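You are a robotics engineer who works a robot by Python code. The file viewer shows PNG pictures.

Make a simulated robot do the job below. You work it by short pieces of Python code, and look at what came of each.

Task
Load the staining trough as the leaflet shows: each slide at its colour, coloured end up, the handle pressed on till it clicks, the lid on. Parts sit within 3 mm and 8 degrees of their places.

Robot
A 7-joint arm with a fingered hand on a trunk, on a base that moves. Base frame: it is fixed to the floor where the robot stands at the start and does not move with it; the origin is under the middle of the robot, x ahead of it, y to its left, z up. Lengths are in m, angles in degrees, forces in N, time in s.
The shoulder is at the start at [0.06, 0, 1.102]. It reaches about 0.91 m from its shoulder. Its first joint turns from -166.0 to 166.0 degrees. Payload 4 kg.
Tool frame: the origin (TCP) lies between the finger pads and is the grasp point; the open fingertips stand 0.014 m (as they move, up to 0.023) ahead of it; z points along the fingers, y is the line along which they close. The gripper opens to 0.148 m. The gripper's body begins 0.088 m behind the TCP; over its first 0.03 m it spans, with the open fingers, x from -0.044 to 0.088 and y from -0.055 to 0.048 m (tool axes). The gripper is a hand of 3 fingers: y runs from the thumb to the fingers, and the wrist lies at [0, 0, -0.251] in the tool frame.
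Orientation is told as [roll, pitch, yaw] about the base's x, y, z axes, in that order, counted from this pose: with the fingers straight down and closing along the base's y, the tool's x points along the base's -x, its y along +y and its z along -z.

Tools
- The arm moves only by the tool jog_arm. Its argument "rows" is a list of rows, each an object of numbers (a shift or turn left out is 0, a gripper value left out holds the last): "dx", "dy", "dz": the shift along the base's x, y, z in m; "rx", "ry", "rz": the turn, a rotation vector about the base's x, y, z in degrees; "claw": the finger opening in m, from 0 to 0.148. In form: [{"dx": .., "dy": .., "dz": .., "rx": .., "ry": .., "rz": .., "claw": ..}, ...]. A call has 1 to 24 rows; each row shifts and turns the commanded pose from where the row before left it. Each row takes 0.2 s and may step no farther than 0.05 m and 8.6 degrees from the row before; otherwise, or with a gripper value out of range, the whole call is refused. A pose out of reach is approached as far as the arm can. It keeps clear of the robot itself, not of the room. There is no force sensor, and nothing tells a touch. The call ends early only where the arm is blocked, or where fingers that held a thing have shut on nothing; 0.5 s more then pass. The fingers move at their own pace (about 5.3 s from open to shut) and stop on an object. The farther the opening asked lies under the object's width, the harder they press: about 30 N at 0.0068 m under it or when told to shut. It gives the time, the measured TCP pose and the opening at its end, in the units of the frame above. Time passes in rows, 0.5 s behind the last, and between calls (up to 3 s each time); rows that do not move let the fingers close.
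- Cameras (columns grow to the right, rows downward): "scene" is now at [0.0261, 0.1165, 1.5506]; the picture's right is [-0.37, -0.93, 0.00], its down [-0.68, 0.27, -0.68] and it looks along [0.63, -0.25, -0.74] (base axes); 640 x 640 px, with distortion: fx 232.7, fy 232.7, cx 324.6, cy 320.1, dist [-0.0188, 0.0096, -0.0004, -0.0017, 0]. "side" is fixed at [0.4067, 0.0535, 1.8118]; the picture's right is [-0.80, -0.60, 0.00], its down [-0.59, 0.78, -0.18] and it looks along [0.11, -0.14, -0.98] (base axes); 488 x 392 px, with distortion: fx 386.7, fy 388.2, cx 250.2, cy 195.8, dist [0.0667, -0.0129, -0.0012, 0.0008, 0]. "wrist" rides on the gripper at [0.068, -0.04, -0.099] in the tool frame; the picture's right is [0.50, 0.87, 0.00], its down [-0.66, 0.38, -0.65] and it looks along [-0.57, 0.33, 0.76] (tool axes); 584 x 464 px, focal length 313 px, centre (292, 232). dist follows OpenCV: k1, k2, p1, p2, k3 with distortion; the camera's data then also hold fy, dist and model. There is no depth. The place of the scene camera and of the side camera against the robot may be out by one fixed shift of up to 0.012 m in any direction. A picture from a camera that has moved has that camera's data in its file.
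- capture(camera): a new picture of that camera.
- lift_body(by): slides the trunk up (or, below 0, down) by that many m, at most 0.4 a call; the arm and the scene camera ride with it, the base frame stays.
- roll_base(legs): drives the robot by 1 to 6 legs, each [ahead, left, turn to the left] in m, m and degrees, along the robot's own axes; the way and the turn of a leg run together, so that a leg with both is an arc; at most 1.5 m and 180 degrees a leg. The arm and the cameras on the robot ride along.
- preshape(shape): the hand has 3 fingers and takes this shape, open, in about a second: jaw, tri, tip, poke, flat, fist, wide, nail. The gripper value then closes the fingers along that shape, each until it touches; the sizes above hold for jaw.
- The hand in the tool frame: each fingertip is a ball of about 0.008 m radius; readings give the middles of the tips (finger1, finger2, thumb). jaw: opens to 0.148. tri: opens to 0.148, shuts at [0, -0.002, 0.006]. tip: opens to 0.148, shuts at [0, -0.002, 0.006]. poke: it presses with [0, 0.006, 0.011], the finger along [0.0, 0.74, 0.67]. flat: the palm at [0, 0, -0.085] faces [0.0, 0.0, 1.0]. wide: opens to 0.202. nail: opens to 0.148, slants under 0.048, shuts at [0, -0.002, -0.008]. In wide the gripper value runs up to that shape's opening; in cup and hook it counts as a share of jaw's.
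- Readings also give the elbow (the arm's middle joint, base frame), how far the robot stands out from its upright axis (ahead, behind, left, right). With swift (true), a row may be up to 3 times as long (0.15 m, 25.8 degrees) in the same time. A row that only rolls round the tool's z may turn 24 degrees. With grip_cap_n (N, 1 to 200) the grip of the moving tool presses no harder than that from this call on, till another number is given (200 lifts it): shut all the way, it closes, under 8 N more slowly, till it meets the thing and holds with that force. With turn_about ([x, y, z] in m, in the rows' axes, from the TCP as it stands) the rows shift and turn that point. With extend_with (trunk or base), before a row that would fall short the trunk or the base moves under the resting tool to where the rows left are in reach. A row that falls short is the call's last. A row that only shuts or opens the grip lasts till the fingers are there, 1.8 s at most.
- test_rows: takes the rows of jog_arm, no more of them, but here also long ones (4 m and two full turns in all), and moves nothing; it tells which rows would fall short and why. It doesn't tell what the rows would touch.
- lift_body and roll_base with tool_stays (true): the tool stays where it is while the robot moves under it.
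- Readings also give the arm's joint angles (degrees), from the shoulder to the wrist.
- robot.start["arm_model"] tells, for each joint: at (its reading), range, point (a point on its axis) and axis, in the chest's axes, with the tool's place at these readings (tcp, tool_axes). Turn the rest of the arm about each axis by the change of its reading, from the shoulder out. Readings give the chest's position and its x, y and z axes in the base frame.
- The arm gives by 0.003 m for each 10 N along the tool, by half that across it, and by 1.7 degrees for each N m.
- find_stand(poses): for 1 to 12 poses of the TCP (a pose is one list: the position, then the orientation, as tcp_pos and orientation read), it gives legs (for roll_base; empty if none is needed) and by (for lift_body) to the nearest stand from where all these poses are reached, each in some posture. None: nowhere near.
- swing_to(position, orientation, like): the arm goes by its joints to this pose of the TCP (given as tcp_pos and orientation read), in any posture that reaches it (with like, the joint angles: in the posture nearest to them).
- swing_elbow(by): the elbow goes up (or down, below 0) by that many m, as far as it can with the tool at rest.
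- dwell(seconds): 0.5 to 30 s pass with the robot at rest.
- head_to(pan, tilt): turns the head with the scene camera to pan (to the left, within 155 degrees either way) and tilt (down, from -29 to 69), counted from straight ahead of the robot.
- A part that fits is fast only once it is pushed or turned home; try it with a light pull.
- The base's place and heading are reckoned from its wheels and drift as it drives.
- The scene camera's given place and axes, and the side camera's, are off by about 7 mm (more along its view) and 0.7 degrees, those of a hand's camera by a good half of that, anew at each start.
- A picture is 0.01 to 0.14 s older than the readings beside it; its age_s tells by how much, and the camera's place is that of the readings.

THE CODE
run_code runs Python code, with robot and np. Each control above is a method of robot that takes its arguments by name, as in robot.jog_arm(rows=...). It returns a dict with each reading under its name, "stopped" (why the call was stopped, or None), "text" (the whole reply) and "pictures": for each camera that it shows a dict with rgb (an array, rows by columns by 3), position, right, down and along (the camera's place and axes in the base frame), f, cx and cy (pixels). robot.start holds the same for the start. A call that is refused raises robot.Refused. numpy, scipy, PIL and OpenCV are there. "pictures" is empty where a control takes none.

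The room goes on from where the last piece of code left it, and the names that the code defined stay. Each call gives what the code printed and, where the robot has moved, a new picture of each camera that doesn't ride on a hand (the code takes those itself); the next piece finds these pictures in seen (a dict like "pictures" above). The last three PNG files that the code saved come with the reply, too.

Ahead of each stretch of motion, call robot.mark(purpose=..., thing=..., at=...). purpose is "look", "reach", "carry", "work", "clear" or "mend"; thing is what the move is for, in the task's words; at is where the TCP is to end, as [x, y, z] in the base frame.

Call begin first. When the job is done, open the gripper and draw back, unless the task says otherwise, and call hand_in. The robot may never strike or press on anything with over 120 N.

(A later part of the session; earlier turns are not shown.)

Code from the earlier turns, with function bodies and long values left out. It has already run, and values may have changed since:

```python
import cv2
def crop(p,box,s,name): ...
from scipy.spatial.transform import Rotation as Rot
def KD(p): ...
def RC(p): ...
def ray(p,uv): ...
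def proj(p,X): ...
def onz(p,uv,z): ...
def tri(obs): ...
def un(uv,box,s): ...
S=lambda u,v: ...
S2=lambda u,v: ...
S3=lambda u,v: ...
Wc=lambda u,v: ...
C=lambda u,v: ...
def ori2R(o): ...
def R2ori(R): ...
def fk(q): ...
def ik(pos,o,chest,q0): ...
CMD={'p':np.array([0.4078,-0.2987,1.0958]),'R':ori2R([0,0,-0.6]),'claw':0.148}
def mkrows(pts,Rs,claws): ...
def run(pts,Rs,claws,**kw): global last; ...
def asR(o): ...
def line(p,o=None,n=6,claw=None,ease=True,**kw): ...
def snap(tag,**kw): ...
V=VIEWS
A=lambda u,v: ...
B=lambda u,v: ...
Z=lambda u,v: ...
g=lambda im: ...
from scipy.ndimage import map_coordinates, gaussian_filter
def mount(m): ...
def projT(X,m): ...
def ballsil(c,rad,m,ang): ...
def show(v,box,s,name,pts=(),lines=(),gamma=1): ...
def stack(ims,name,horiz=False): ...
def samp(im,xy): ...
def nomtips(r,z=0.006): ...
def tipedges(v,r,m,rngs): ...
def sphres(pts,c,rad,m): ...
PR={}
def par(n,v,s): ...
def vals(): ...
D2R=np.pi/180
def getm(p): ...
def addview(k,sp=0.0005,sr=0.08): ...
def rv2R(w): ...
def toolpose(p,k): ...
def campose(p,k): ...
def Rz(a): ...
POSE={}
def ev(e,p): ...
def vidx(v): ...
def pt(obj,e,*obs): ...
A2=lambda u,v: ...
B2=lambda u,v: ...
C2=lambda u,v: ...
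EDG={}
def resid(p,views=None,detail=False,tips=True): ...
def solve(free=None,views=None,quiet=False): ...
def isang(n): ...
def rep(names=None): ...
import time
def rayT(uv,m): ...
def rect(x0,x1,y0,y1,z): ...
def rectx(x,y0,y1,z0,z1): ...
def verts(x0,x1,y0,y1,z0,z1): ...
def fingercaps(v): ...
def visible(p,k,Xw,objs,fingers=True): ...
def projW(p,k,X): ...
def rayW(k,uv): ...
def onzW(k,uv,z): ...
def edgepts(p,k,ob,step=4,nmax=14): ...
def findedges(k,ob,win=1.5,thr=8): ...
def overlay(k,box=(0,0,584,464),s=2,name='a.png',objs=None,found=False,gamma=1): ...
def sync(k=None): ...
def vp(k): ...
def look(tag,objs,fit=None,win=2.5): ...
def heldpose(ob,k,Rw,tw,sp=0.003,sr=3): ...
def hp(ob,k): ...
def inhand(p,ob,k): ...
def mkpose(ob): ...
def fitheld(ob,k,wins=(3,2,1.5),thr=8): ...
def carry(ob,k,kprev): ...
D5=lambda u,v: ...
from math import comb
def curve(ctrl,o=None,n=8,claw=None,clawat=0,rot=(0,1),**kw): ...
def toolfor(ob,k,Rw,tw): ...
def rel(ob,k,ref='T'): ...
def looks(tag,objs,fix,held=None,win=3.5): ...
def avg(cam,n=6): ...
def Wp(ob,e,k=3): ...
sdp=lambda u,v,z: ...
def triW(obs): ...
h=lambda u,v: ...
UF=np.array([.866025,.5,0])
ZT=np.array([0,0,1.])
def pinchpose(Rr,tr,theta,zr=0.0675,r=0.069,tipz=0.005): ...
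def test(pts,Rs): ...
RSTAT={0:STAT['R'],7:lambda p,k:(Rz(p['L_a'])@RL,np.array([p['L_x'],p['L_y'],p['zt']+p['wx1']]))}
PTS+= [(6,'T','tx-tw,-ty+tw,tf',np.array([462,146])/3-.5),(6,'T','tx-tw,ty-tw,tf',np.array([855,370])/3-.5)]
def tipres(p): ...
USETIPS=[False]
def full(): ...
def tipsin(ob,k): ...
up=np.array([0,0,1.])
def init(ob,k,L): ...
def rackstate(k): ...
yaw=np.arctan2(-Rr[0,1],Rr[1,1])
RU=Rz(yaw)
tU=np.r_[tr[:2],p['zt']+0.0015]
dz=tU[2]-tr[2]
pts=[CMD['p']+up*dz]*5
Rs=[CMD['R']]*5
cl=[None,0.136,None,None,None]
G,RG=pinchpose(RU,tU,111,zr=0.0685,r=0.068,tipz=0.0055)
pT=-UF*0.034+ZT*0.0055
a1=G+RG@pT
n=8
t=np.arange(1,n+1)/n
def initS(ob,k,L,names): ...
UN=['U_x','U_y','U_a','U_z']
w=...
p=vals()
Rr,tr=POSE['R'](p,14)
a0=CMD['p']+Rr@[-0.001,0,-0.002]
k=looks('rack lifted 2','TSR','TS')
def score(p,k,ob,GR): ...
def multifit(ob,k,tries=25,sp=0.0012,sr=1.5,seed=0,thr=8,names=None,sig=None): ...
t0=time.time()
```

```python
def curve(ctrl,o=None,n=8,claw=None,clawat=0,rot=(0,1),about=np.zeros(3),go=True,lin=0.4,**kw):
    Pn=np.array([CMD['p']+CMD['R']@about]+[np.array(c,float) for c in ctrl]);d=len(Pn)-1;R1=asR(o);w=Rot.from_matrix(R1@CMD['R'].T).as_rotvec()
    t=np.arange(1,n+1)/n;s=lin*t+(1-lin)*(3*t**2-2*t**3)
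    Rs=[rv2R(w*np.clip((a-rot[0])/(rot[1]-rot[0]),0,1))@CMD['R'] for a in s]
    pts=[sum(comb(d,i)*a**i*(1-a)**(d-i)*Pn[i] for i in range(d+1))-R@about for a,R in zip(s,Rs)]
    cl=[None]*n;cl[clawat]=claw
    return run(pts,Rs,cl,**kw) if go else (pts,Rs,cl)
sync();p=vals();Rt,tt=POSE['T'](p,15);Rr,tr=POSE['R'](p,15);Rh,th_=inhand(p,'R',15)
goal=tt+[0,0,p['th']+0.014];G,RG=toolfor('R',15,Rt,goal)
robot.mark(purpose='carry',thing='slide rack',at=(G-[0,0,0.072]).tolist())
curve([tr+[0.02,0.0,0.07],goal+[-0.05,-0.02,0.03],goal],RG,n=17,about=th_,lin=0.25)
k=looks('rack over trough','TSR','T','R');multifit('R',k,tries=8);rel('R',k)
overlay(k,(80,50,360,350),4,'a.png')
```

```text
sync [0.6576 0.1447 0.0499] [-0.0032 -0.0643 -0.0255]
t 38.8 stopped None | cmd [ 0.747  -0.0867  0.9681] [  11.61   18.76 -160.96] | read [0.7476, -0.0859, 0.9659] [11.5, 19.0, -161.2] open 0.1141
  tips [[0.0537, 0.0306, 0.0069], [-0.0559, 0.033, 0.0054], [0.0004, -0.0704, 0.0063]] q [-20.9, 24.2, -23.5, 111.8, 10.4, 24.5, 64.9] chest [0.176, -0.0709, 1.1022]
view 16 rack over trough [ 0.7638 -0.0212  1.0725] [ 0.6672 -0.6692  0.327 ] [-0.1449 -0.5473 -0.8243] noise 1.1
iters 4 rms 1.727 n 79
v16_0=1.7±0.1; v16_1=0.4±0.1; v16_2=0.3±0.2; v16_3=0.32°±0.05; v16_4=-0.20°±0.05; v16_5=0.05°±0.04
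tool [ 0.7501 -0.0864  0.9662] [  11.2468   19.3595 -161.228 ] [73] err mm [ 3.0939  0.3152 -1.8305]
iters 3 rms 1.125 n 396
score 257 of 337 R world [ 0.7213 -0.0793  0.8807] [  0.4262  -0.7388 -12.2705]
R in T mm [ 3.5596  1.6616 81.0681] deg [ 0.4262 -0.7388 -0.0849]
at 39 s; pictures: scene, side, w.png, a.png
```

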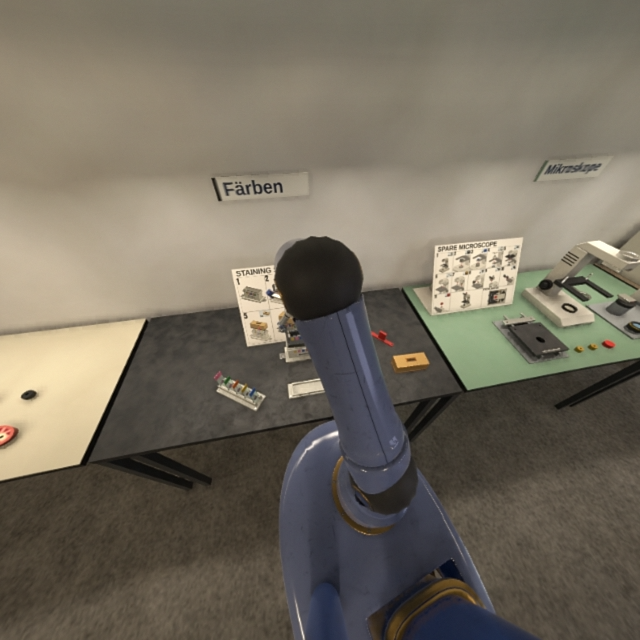

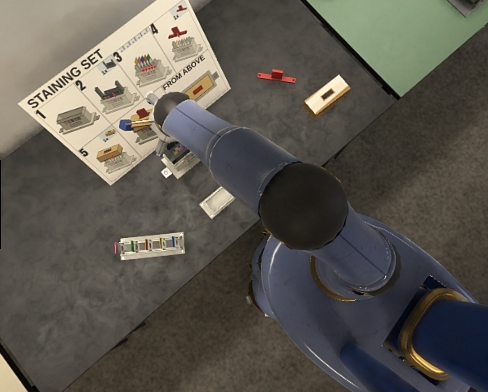

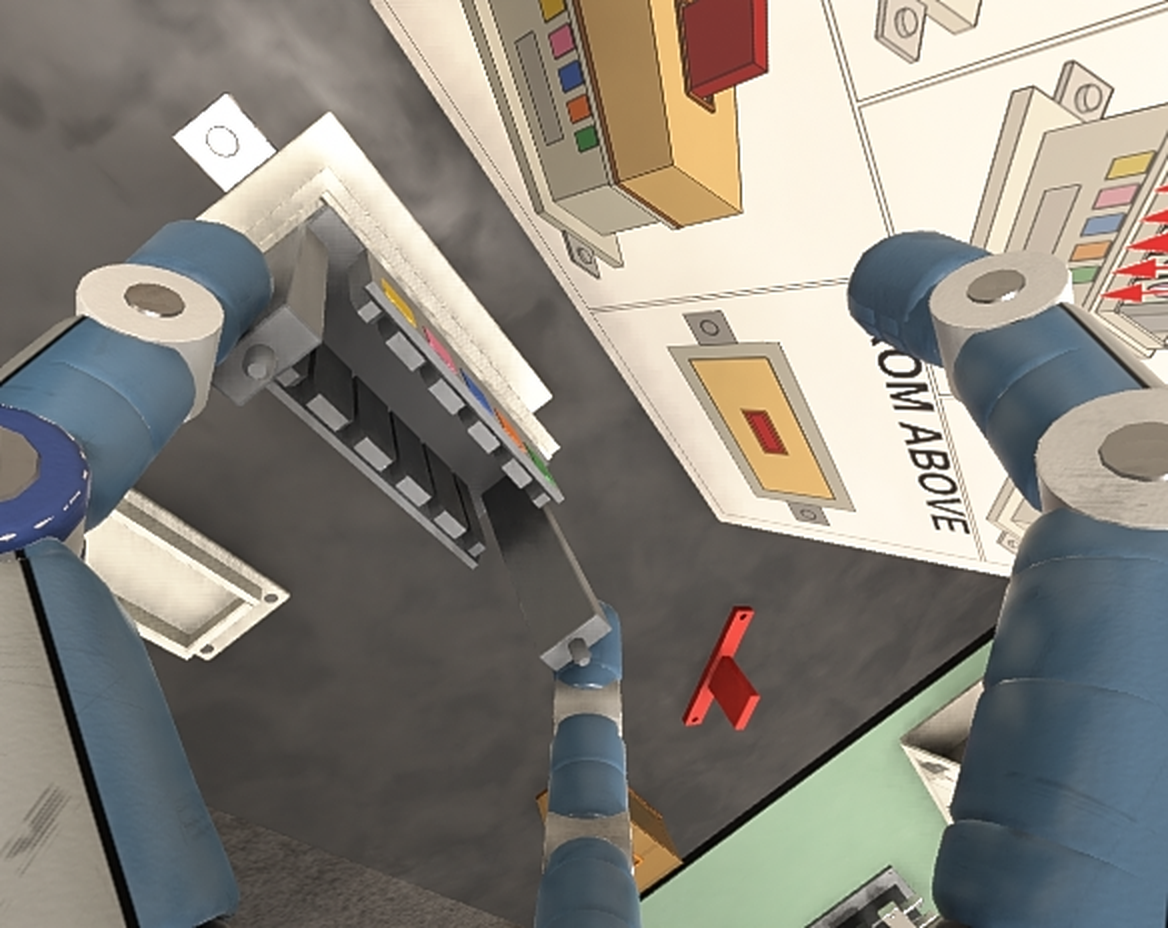

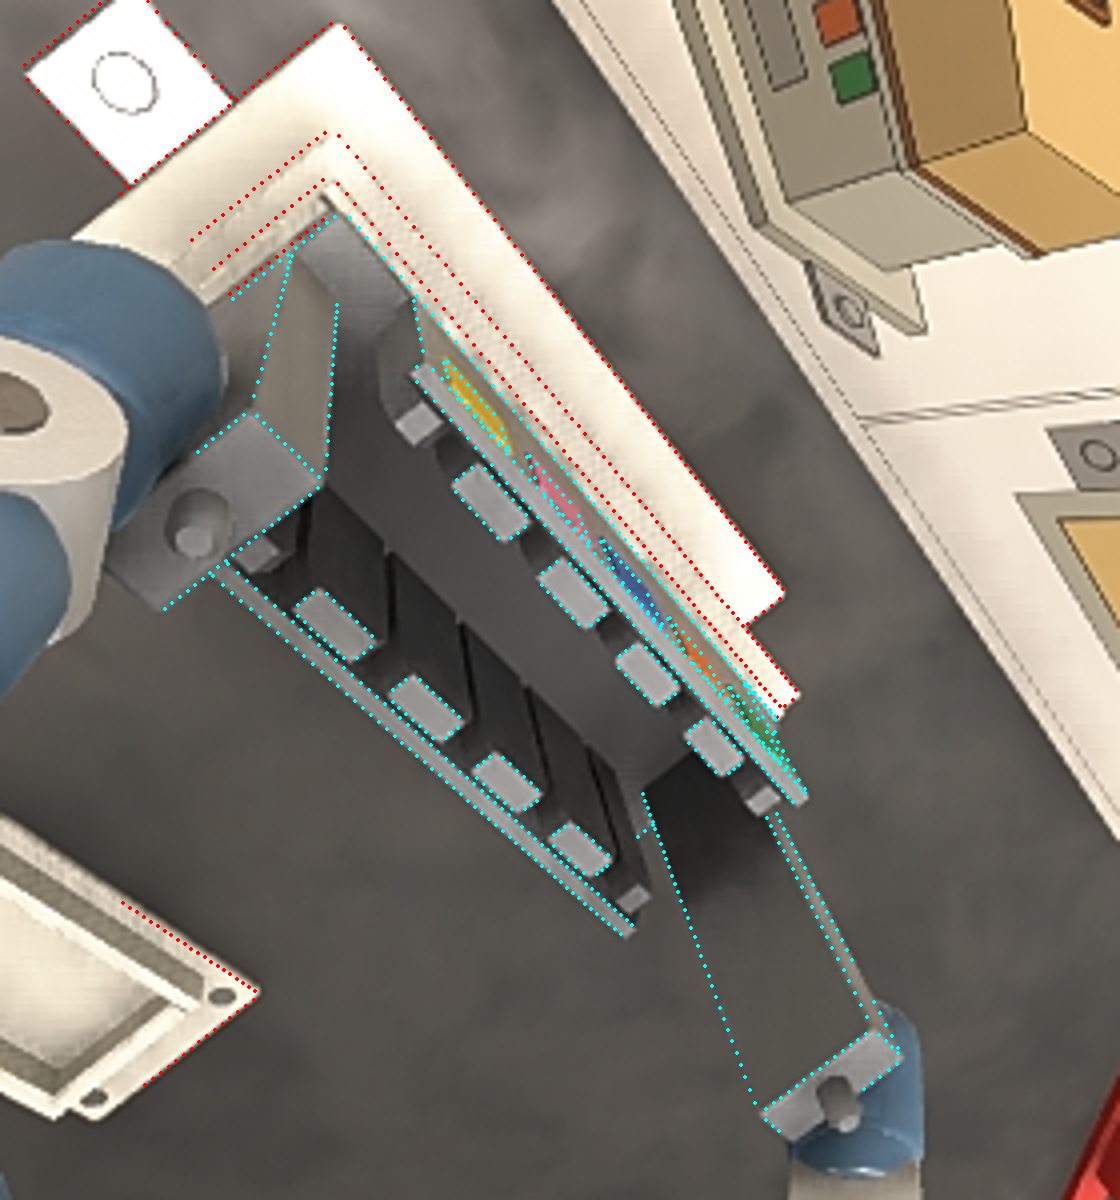

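```python
OFF=np.array([-2.0,1.15,1.28])/1000   # sum of all re-zeroings since the command was last reset
def sync(k=None):
    global OFF
    k=len(V)-1 if k is None else k
    R,t=toolpose(vals(),k);OFF=OFF+t-CMD['p'];print('sync',(t-CMD['p'])*1000,Rot.from_matrix(R@CMD['R'].T).as_rotvec(degrees=True),'total',OFF*1000);CMD['p']=t;CMD['R']=R
def resnap(k=None):
    k=len(V)-1 if k is None else k
    q=avg('wrist',4);a,b=g(V[k]['rgb']),g(q['rgb'])
    c=cv2.goodFeaturesToTrack(a,300,0.02,6);c2,st,_=cv2.calcOpticalFlowPyrLK(a.astype(np.uint8),b.astype(np.uint8),c,None)
    print('resnap flow px',np.percentile(np.linalg.norm((c2-c)[st[:,0]==1,0],axis=1),[50,90]),'cam',(q['position']-V[k]['position'])*1000);V[k]['rgb']=q['rgb']
resnap()
def full(views=None):
    USETIPS[0]=True
    free=[n for n in PR if views is None or not(n[0] in'vh' and n[-2]=='_' and n[-1].isdigit()) or int(''.join(ch for ch in n.split('_')[0] if ch.isdigit())) in views]
    solve(free,views);USETIPS[0]=False
t0=time.time()
for w in (2,1.3):
    [findedges(16,o,w) for o in 'TSR'];full()
print(time.time()-t0)
rep([n for n in PR if n[0] not in 'vh']);rep(vp(16));rel('R',16)
overlay(16,(80,40,300,260),6,'a.png',gamma=2.5)
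show(V[16],(80,40,300,260),6,'b.png',gamma=3)
```

```text
resnap flow px [0.0267 0.0701] cam [0. 0. 0.]
iters 5 rms 0.946 n 7411
iters 4 rms 0.928 n 7404
34.36697578430176
m0=0.4±0.2; m1=0.4±0.2; m2=6.7±0.4; m3=-0.35°±0.03; m4=-0.17°±0.03; m5=0.32°±0.04; tiprad=8.6±0.2; rv0=81.9±0.3; rv1=63.5±0.3; rv2=36.0±0.3; zt=799.5±0.3; T_x=716.4±0.3; T_y=-80.4±0.2; T_a=-12.17°±0.05; bx=35.1±0.0; by=69.9±0.1; bz=7.2±0.1; tx=21.2±0.0; ty=56.2±0.1; th=69.2±0.1; tw=3.5±0.0; lw=3.9±0.0; lz=61.6±0.1; lt=2.0±1.0; pitch=14.9±0.0; pw=5.1±0.0; pz0=39.3±0.2; pz1=53.8±0.2; tabx=11.9±0.0; taby=91.6±0.1; tabz=2.1±0.1; S_x=569.8±0.2; S_y=-48.8±0.2; S_a=-12.17°±0.05; sx=26.1±0.0; sy=70.0±0.1; sz=2.5±0.1; R_x=569.4±0.2; R_y=-49.2±0.2; R_a=-12.16°±0.05; R_z=5.1±0.1; px=8.7±0.0; py0=43.9±0.1; py1=51.6±0.1; ph=79.5±0.1; wx0=14.7±0.0; wx1=16.8±0.0; wy=39.0±0.0; wh=41.1±0.1; pin=6.2±0.2; rz0=24.6±0.0; rz1=39.1±0.1; rpw=5.1±0.0; kx0=9.5±0.0; kx1=13.7±0.0; kw=4.6±0.0; kh=41.1±0.1; fh=1.9±0.1; rv3=22.7±0.3; fy=51.7±0.1; L_x=531.0±0.2; L_y=-216.2±0.2; L_a=0.10°±0.05; tf=8.3±0.3; tipz=5.9±0.5; U_x=531.0±0.2; U_y=-217.3±0.2; U_a=83.08°±0.06; U_z=1.1±0.2
v16_0=0.5±0.4; v16_1=0.6±0.3; v16_2=1.2±0.2; v16_3=0.19°±0.05; v16_4=-0.00°±0.05; v16_5=-0.02°±0.04
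R in T mm [ 3.8379  2.5695 82.1948] deg [ 0.2337 -0.5399 -0.1174]
at 39 s; pictures: a.png, b.png
```

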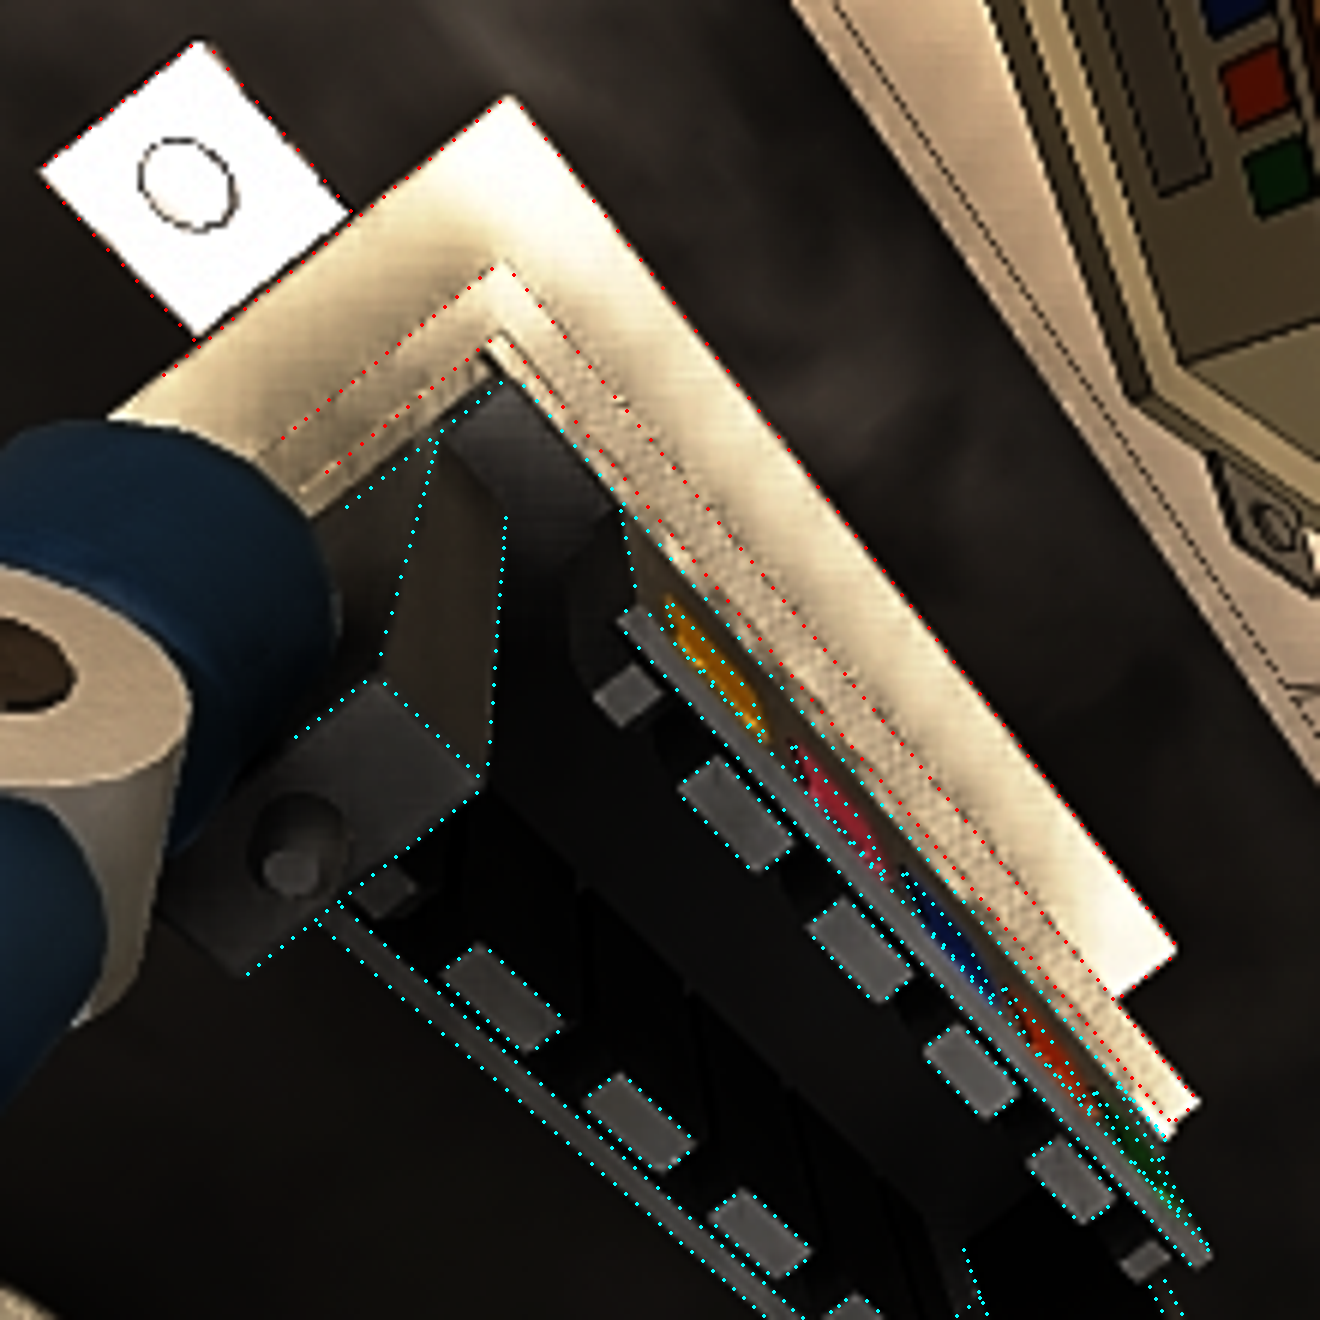

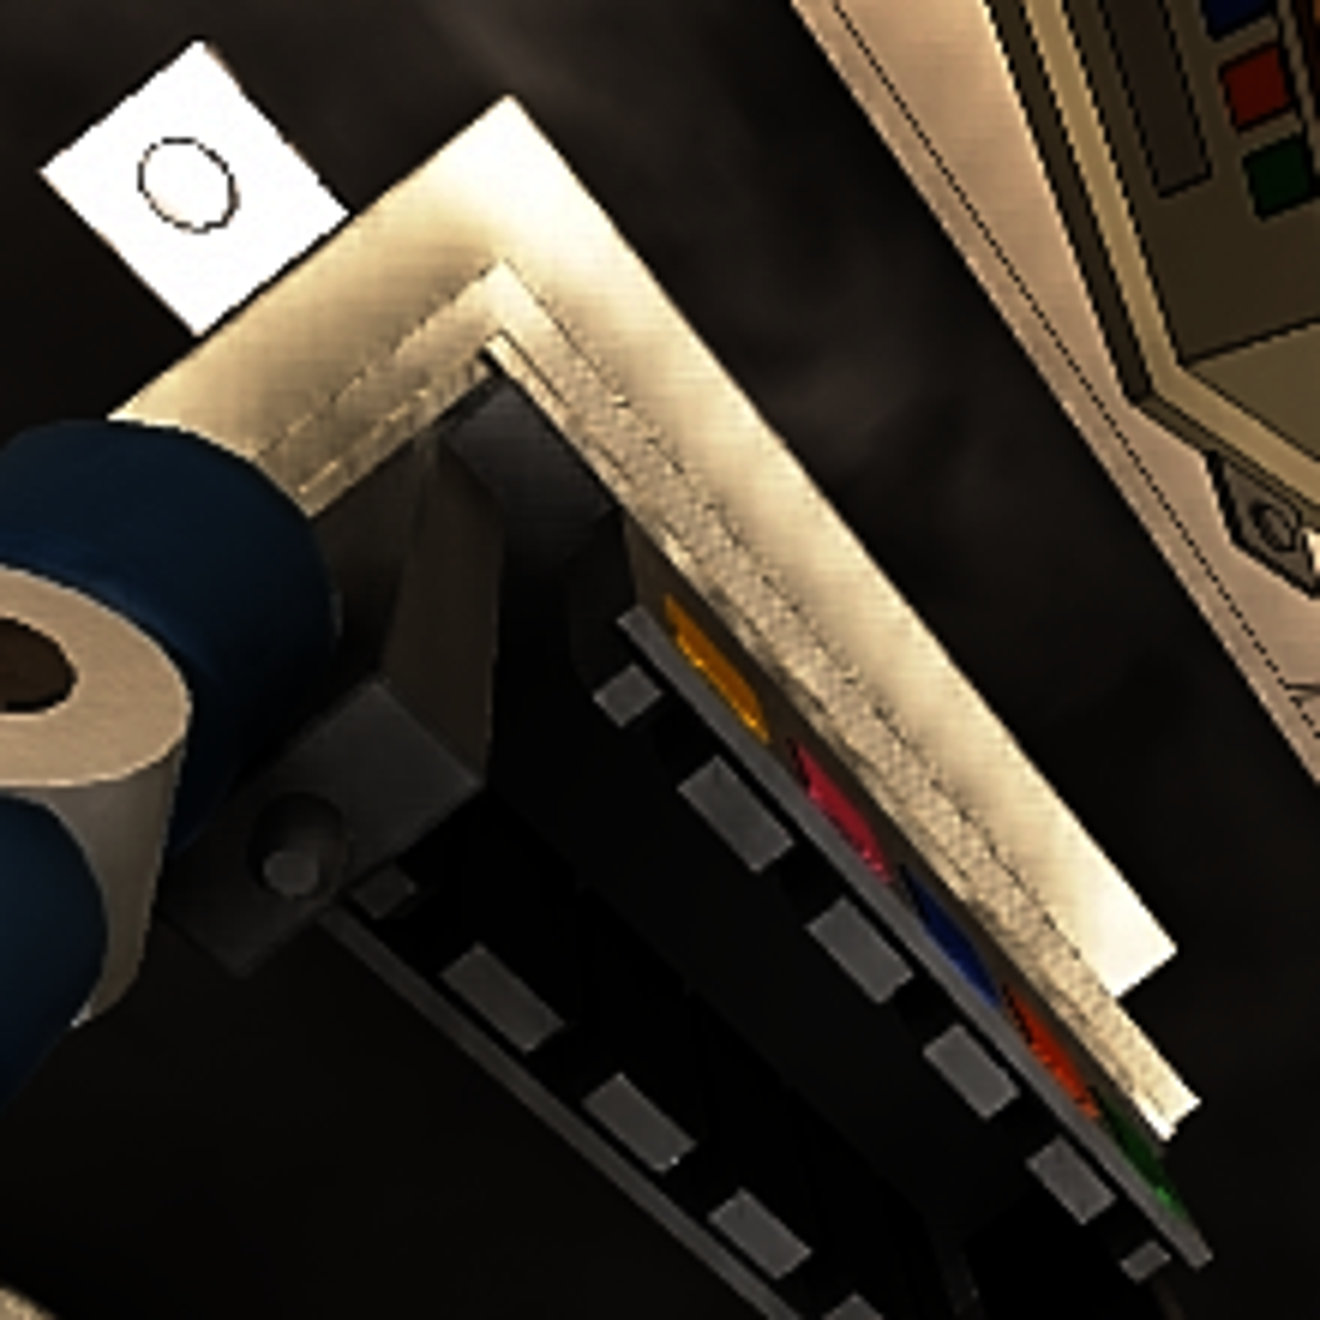

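```python
def goto_obj(ob,k,loc,n=3,Rloc=np.eye(3),ref='T',claw=None,**kw):
    p=vals();Rt,tt=POSE[ref](p,k);G,RG=toolfor(ob,k,Rt@Rloc,tt+Rt@np.array(loc));return line(G,RG,n=n,claw=claw,**kw)
sync()
goto_obj('R',16,[0.0003,0.0005,0.0735],n=4)
k=looks('rack at rim','TSR','TS','R',win=2.5);fitheld('R',k,(1.5,1.2));rel('R',k)
overlay(k,(80,40,300,260),5,'a.png',gamma=2)
```

```text
sync [ 1.9291  0.4938 -0.9405] [ 0.3832 -0.2619 -0.2166] total [-0.0709  1.6438  0.3395]
t 39.9 stopped None | cmd [ 0.7459 -0.0873  0.9582] [  11.23   18.55 -161.18] | read [0.7444, -0.0881, 0.9576] [11.2, 18.6, -161.2] open 0.1141
  tips [[0.0537, 0.0306, 0.0069], [-0.0559, 0.033, 0.0054], [0.0004, -0.0704, 0.0063]] q [-20.0, 24.9, -22.7, 112.4, 11.2, 23.5, 64.0] chest [0.1761, -0.0708, 1.1022]
view 17 rack at rim [ 0.7606 -0.0223  1.0636] [ 0.6717 -0.6688  0.3186] [-0.1525 -0.5458 -0.8239] noise 1.1
iters 6 rms 1.821 n 115
v17_0=0.7±0.1; v17_1=0.4±0.1; v17_2=-0.3±0.2; v17_3=0.30°±0.05; v17_4=-0.22°±0.04; v17_5=-0.08°±0.03
tool [ 0.7454 -0.088   0.9571] [  10.956    18.9054 -161.3546] [95, 14] err mm [-0.4464 -0.6892 -1.1072]
iters 2 rms 1.25 n 434
hR17_0=0.1±0.0; hR17_1=0.0±0.0; hR17_2=-0.1±0.1; hR17_3=0.08°±0.03; hR17_4=-0.01°±0.04; hR17_5=0.03°±0.03
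R world [ 0.7167 -0.08    0.872 ] [  0.4784  -0.1307 -12.2586] 319
R in T mm [ 0.2538  0.5154 72.4684] deg [ 0.4784 -0.1307 -0.0931]
at 40 s; pictures: scene, side, w.png, a.png
```

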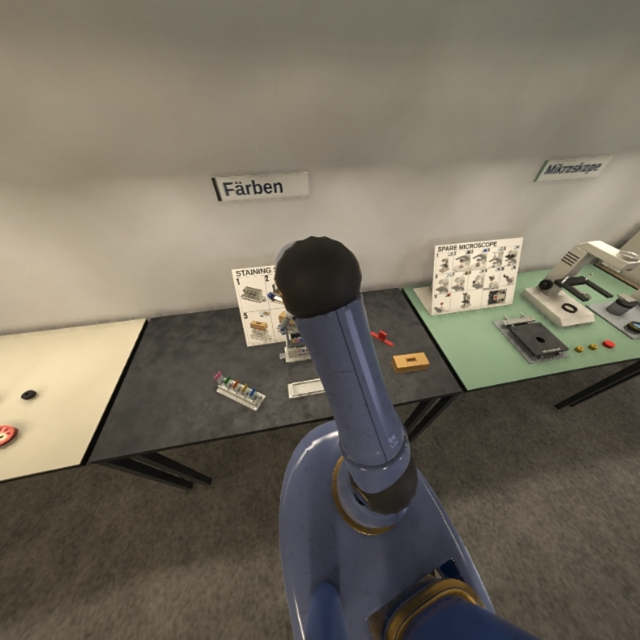

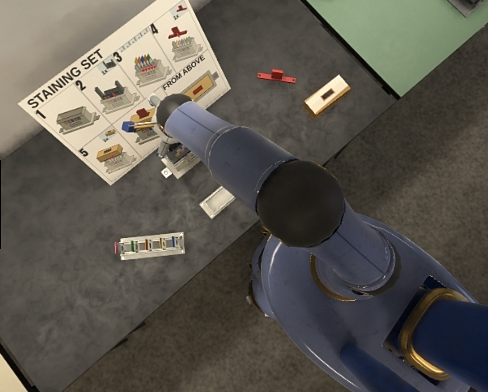

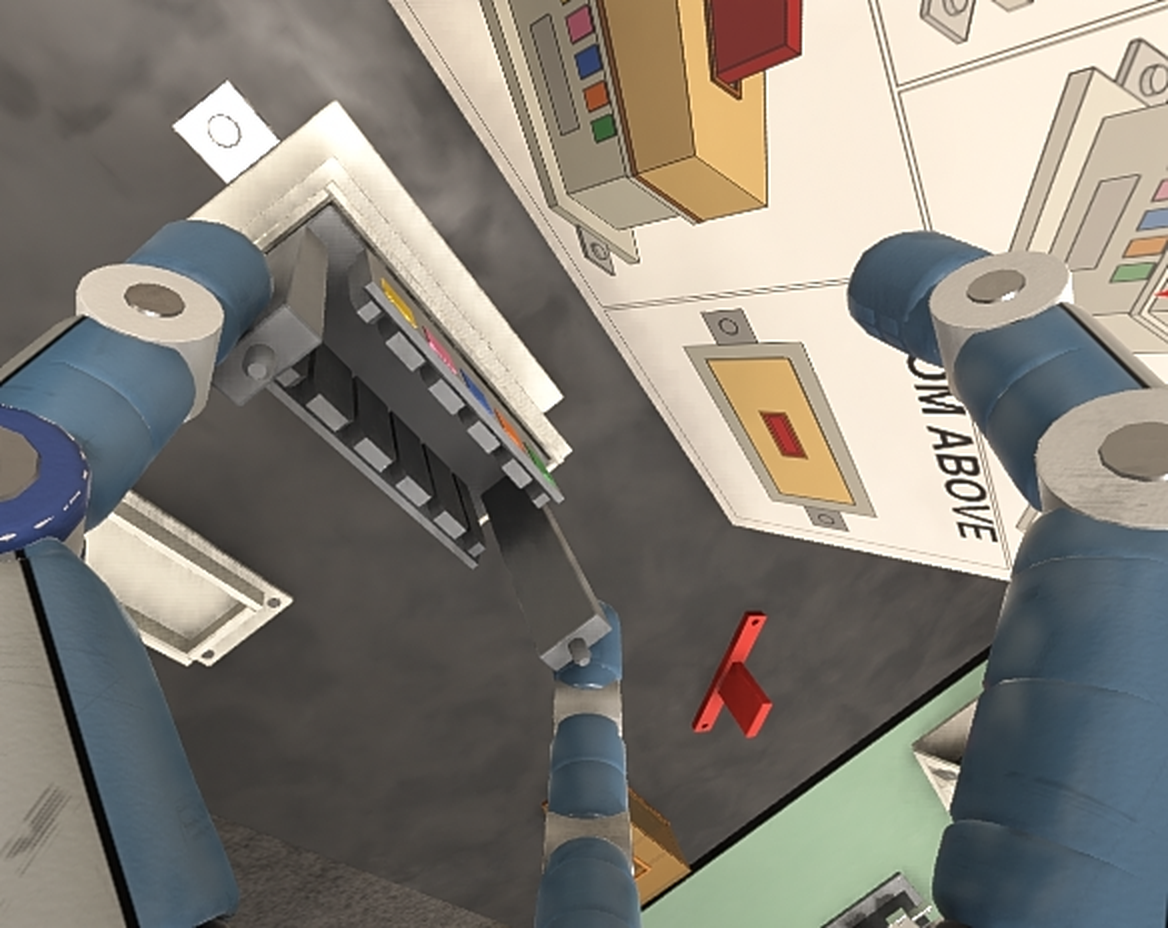

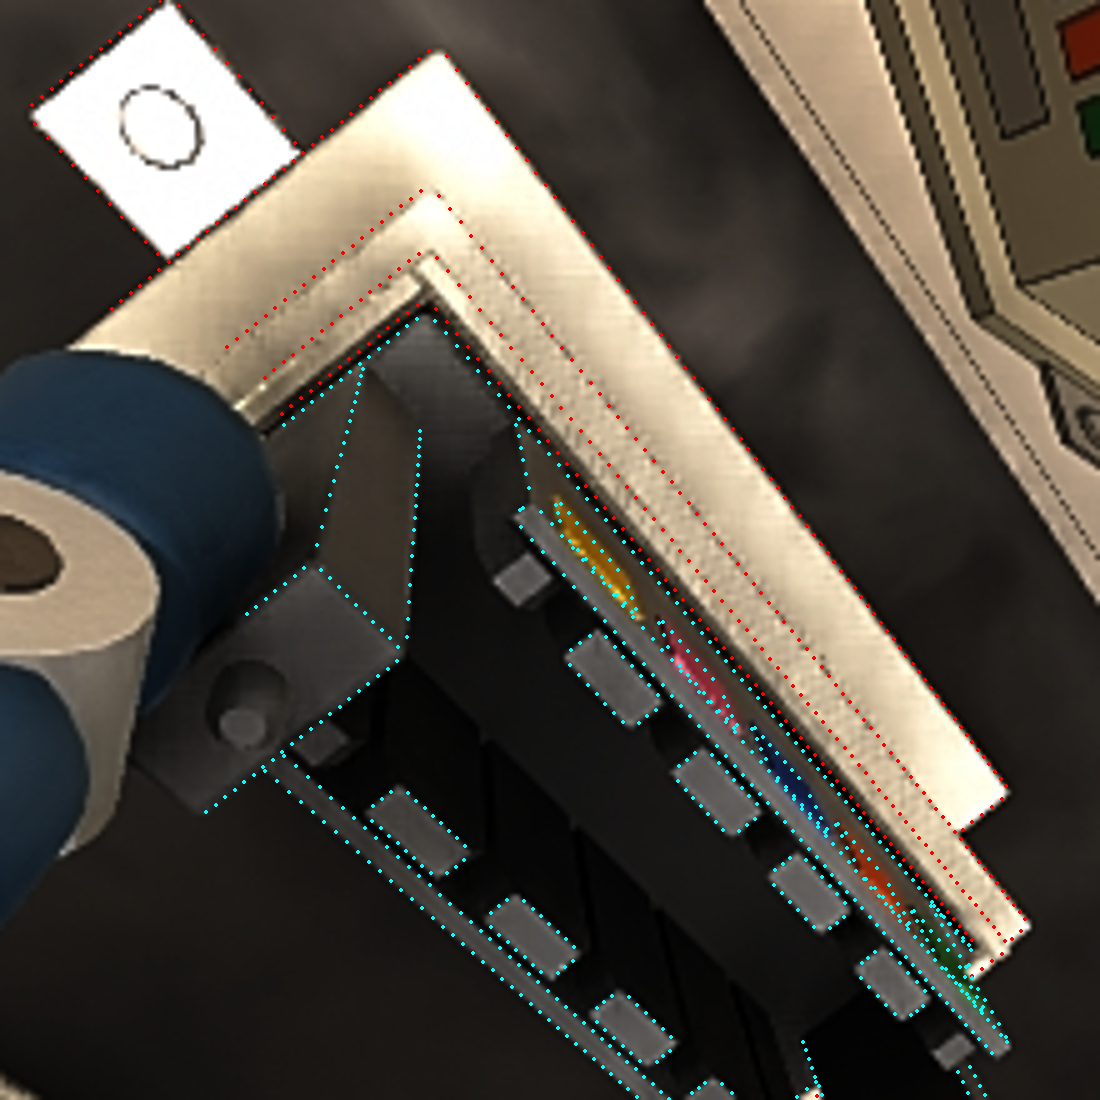

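```python
p=vals();Rt,tt=POSE['T'](p,17)
line(CMD['p']+Rt@[-0.0001,-0.0003,-0.010],None,n=4,ease=False)
k=looks('rack entering','TSR','TS','R',win=2.5);fitheld('R',k,(1.5,1.2));rel('R',k)
overlay(k,(80,40,340,350),4,'w.png',gamma=1.5)
```

```text
t 41.1 stopped None | cmd [ 0.7457 -0.0876  0.9482] [  11.23   18.55 -161.18] | read [0.7448, -0.0896, 0.948] [11.2, 18.7, -161.2] open 0.1141
  tips [[0.0537, 0.0306, 0.0069], [-0.0559, 0.033, 0.0054], [0.0004, -0.0704, 0.0063]] q [-19.3, 25.9, -21.9, 112.9, 11.9, 22.1, 63.4] chest [0.1761, -0.0708, 1.1022]
view 18 rack entering [ 0.7604 -0.0222  1.0544] [ 0.6714 -0.6688  0.3192] [-0.1514 -0.5453 -0.8245] noise 4.92
iters 5 rms 1.621 n 106
v18_0=0.3±0.1; v18_1=0.0±0.1; v18_2=0.4±0.1; v18_3=0.51°±0.05; v18_4=-0.24°±0.04; v18_5=-0.15°±0.03
tool [ 0.7452 -0.089   0.9483] [  10.7594   19.0876 -161.4783] [87, 13] err mm [-0.5544 -1.4709  0.1111]
iters 3 rms 1.119 n 408
hR18_0=-0.0±0.0; hR18_1=-0.0±0.0; hR18_2=-0.3±0.1; hR18_3=-0.09°±0.03; hR18_4=0.28°±0.04; hR18_5=0.04°±0.03
R world [ 0.7169 -0.0806  0.8633] [  0.8011  -0.477  -12.337 ] 302
R in T mm [ 0.5949 -0.0629 63.7364] deg [ 0.8011 -0.477  -0.1715]
at 41 s; pictures: scene, side, w.png
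```

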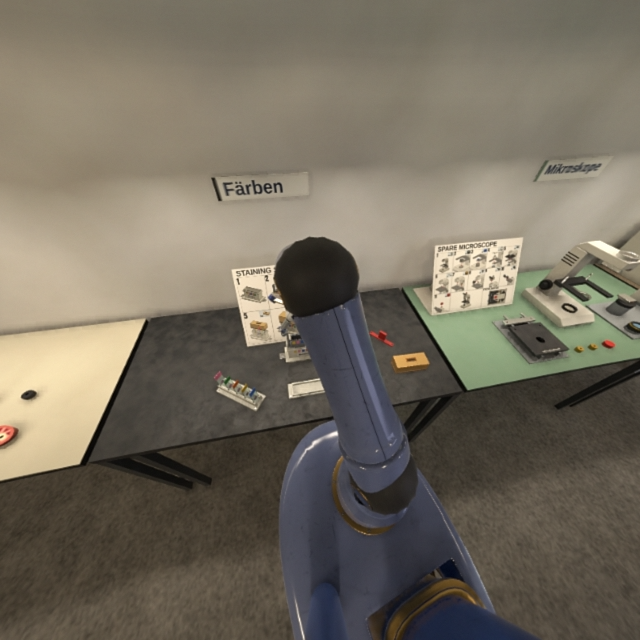

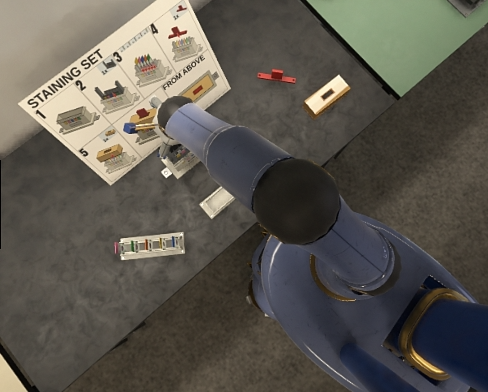

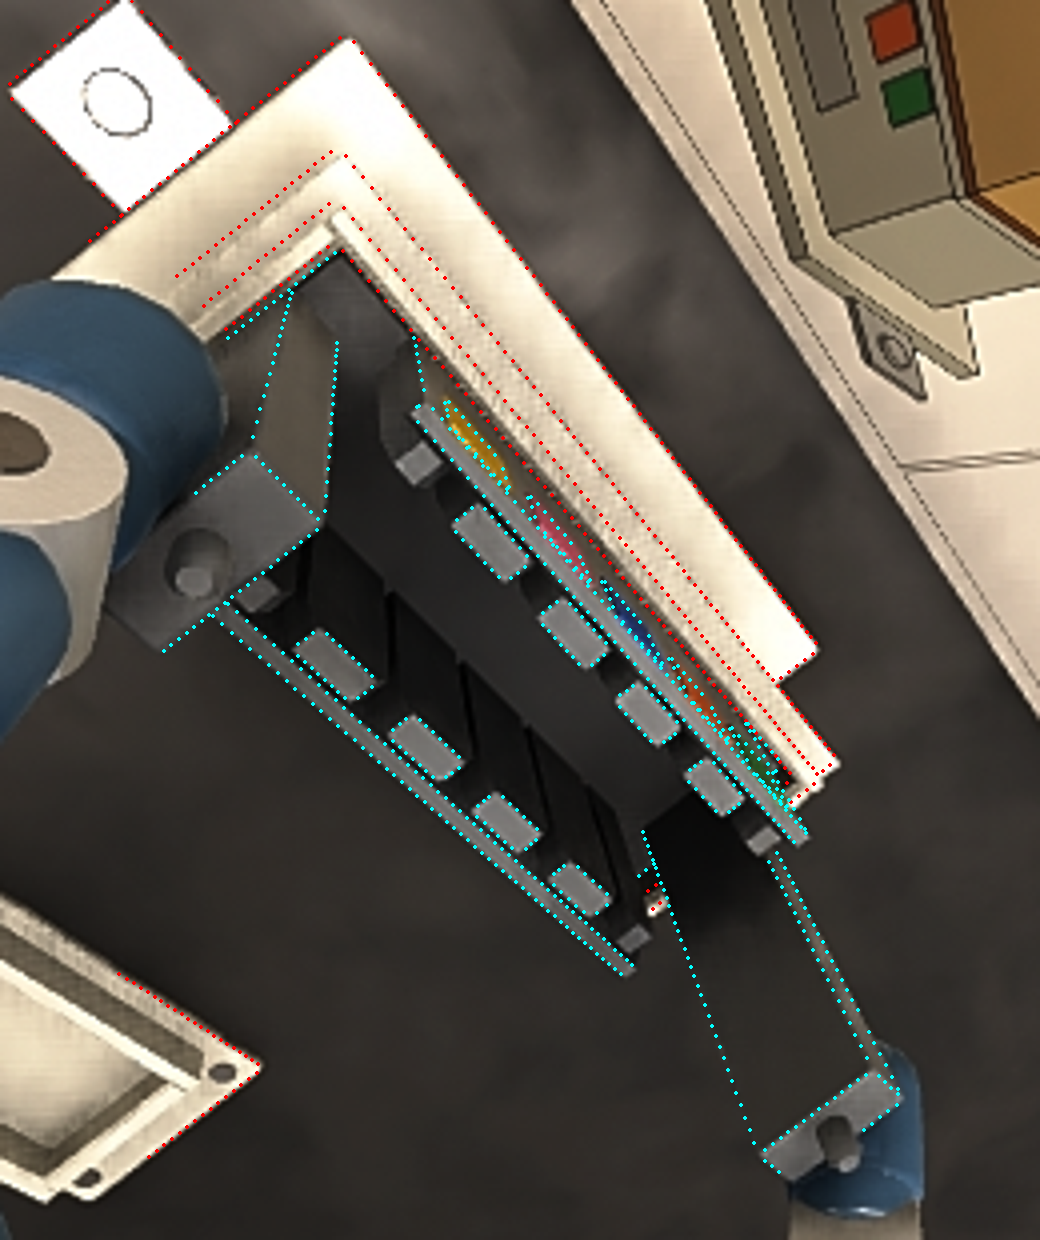

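```python
line(CMD['p']+Rt@[0.0,0.0005,-0.053],None,n=9)
k=looks('rack down','TSR','TS','R',win=2.5);fitheld('R',k,(1.5,1.2));rel('R',k);tipsin('T',k)
overlay(k,name='a.png')
```

```text
t 43.1 stopped None | cmd [ 0.7458 -0.0871  0.8952] [  11.23   18.55 -161.18] | read [0.7441, -0.0894, 0.8946] [11.2, 18.7, -161.2] open 0.1141
  tips [[0.0537, 0.0306, 0.0069], [-0.0559, 0.033, 0.0054], [0.0004, -0.0704, 0.0063]] q [-15.4, 32.0, -17.3, 114.3, 15.1, 14.3, 60.8] chest [0.1761, -0.0708, 1.1022]
view 19 rack down [ 0.7616 -0.0225  1.0012] [ 0.6695 -0.6707  0.3194] [-0.1516 -0.5442 -0.8251] noise 1.23
iters 3 rms 1.573 n 143
v19_0=0.8±0.0; v19_1=0.4±0.1; v19_2=0.3±0.1; v19_3=0.51°±0.04; v19_4=-0.16°±0.03; v19_5=-0.10°±0.03
tool [ 0.746  -0.0886  0.8949] [  10.716    19.0509 -161.5092] [130, 7] err mm [ 0.1576 -1.5615 -0.2832]
iters 2 rms 1.059 n 320
hR19_0=-0.1±0.1; hR19_1=-0.0±0.0; hR19_2=0.3±0.1; hR19_3=0.03°±0.04; hR19_4=-0.23°±0.05; hR19_5=-0.07°±0.04
R world [ 0.7174 -0.0803  0.8097] [  0.7138  -0.2118 -12.3209] 177
R in T mm [ 0.9373  0.3234 10.1317] deg [ 0.7138 -0.2118 -0.1554]
tips in T [[90.7, -2.7, 111.8], [2.1, -57.6, 77.9], [1.8, 60.1, 77.3]]
at 43 s; pictures: scene, side, w.png, a.png
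```

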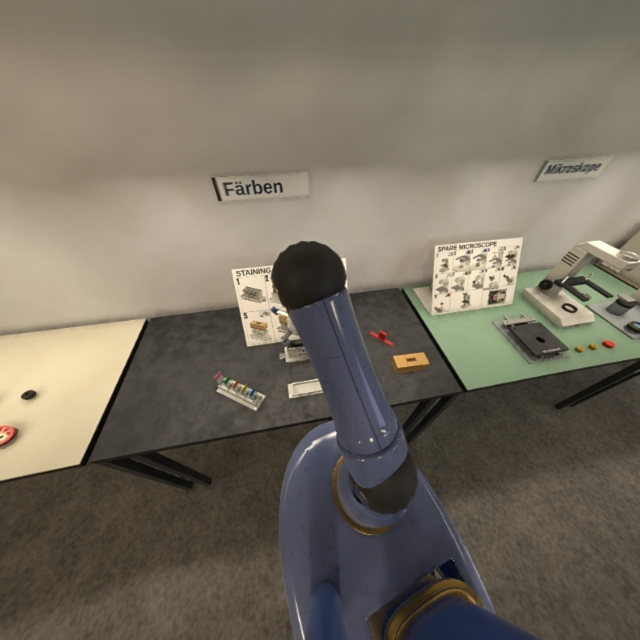

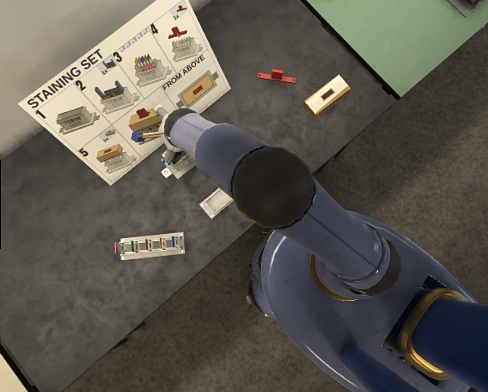

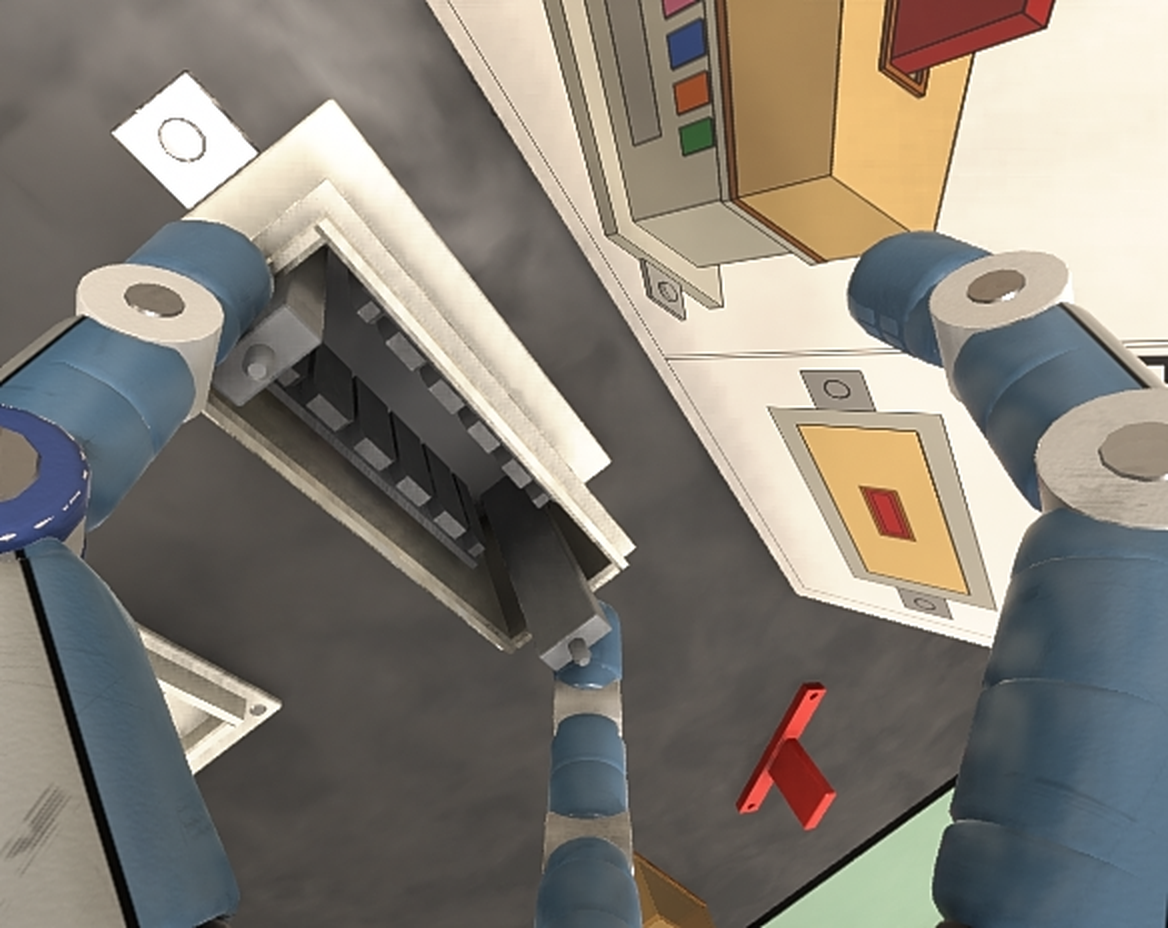

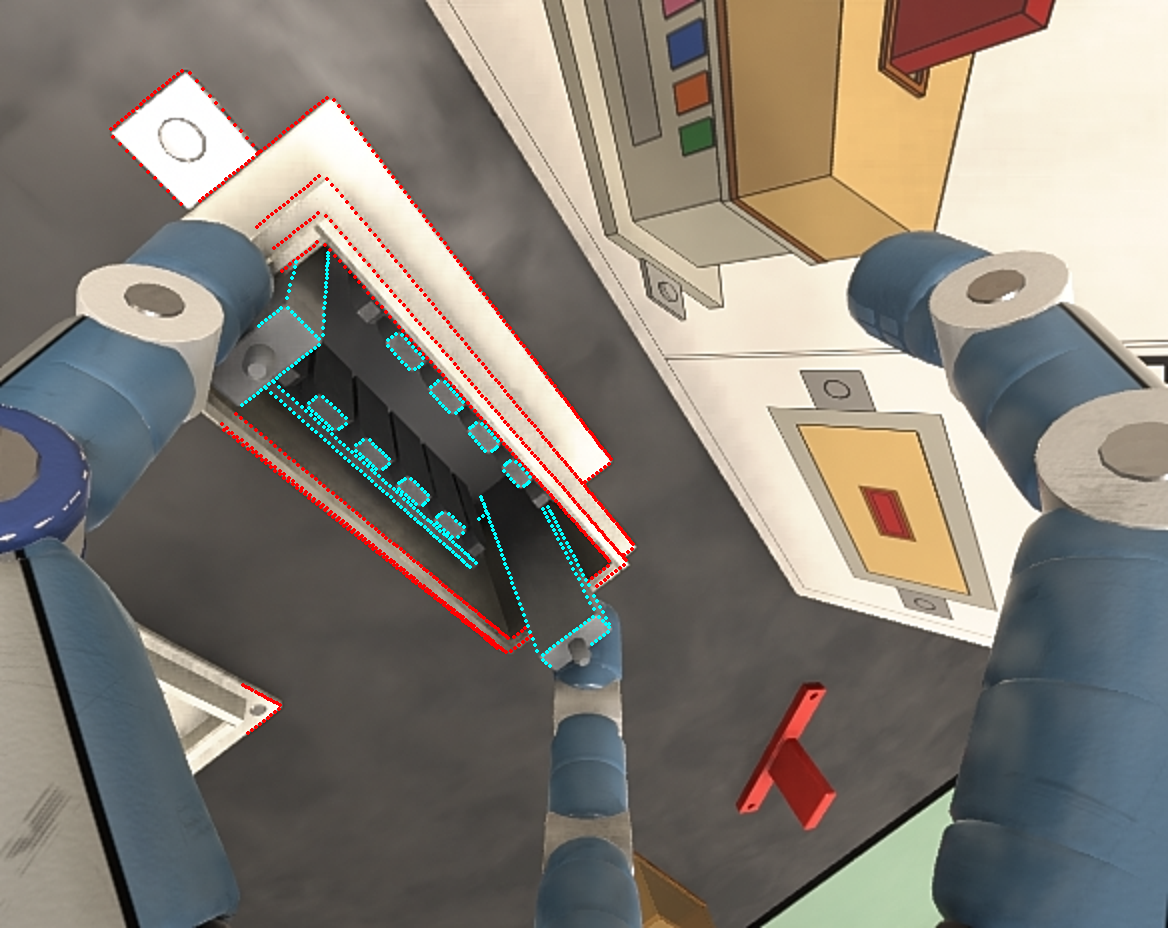

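```python
show(V[4],(410,160,584,410),5,'a.png');show(V[5],(395,135,545,365),6,'b.png');show(V[0],(410,255,485,360),12,'c.png')
```

```text
at 43 s; pictures: a.png, b.png, c.png
```

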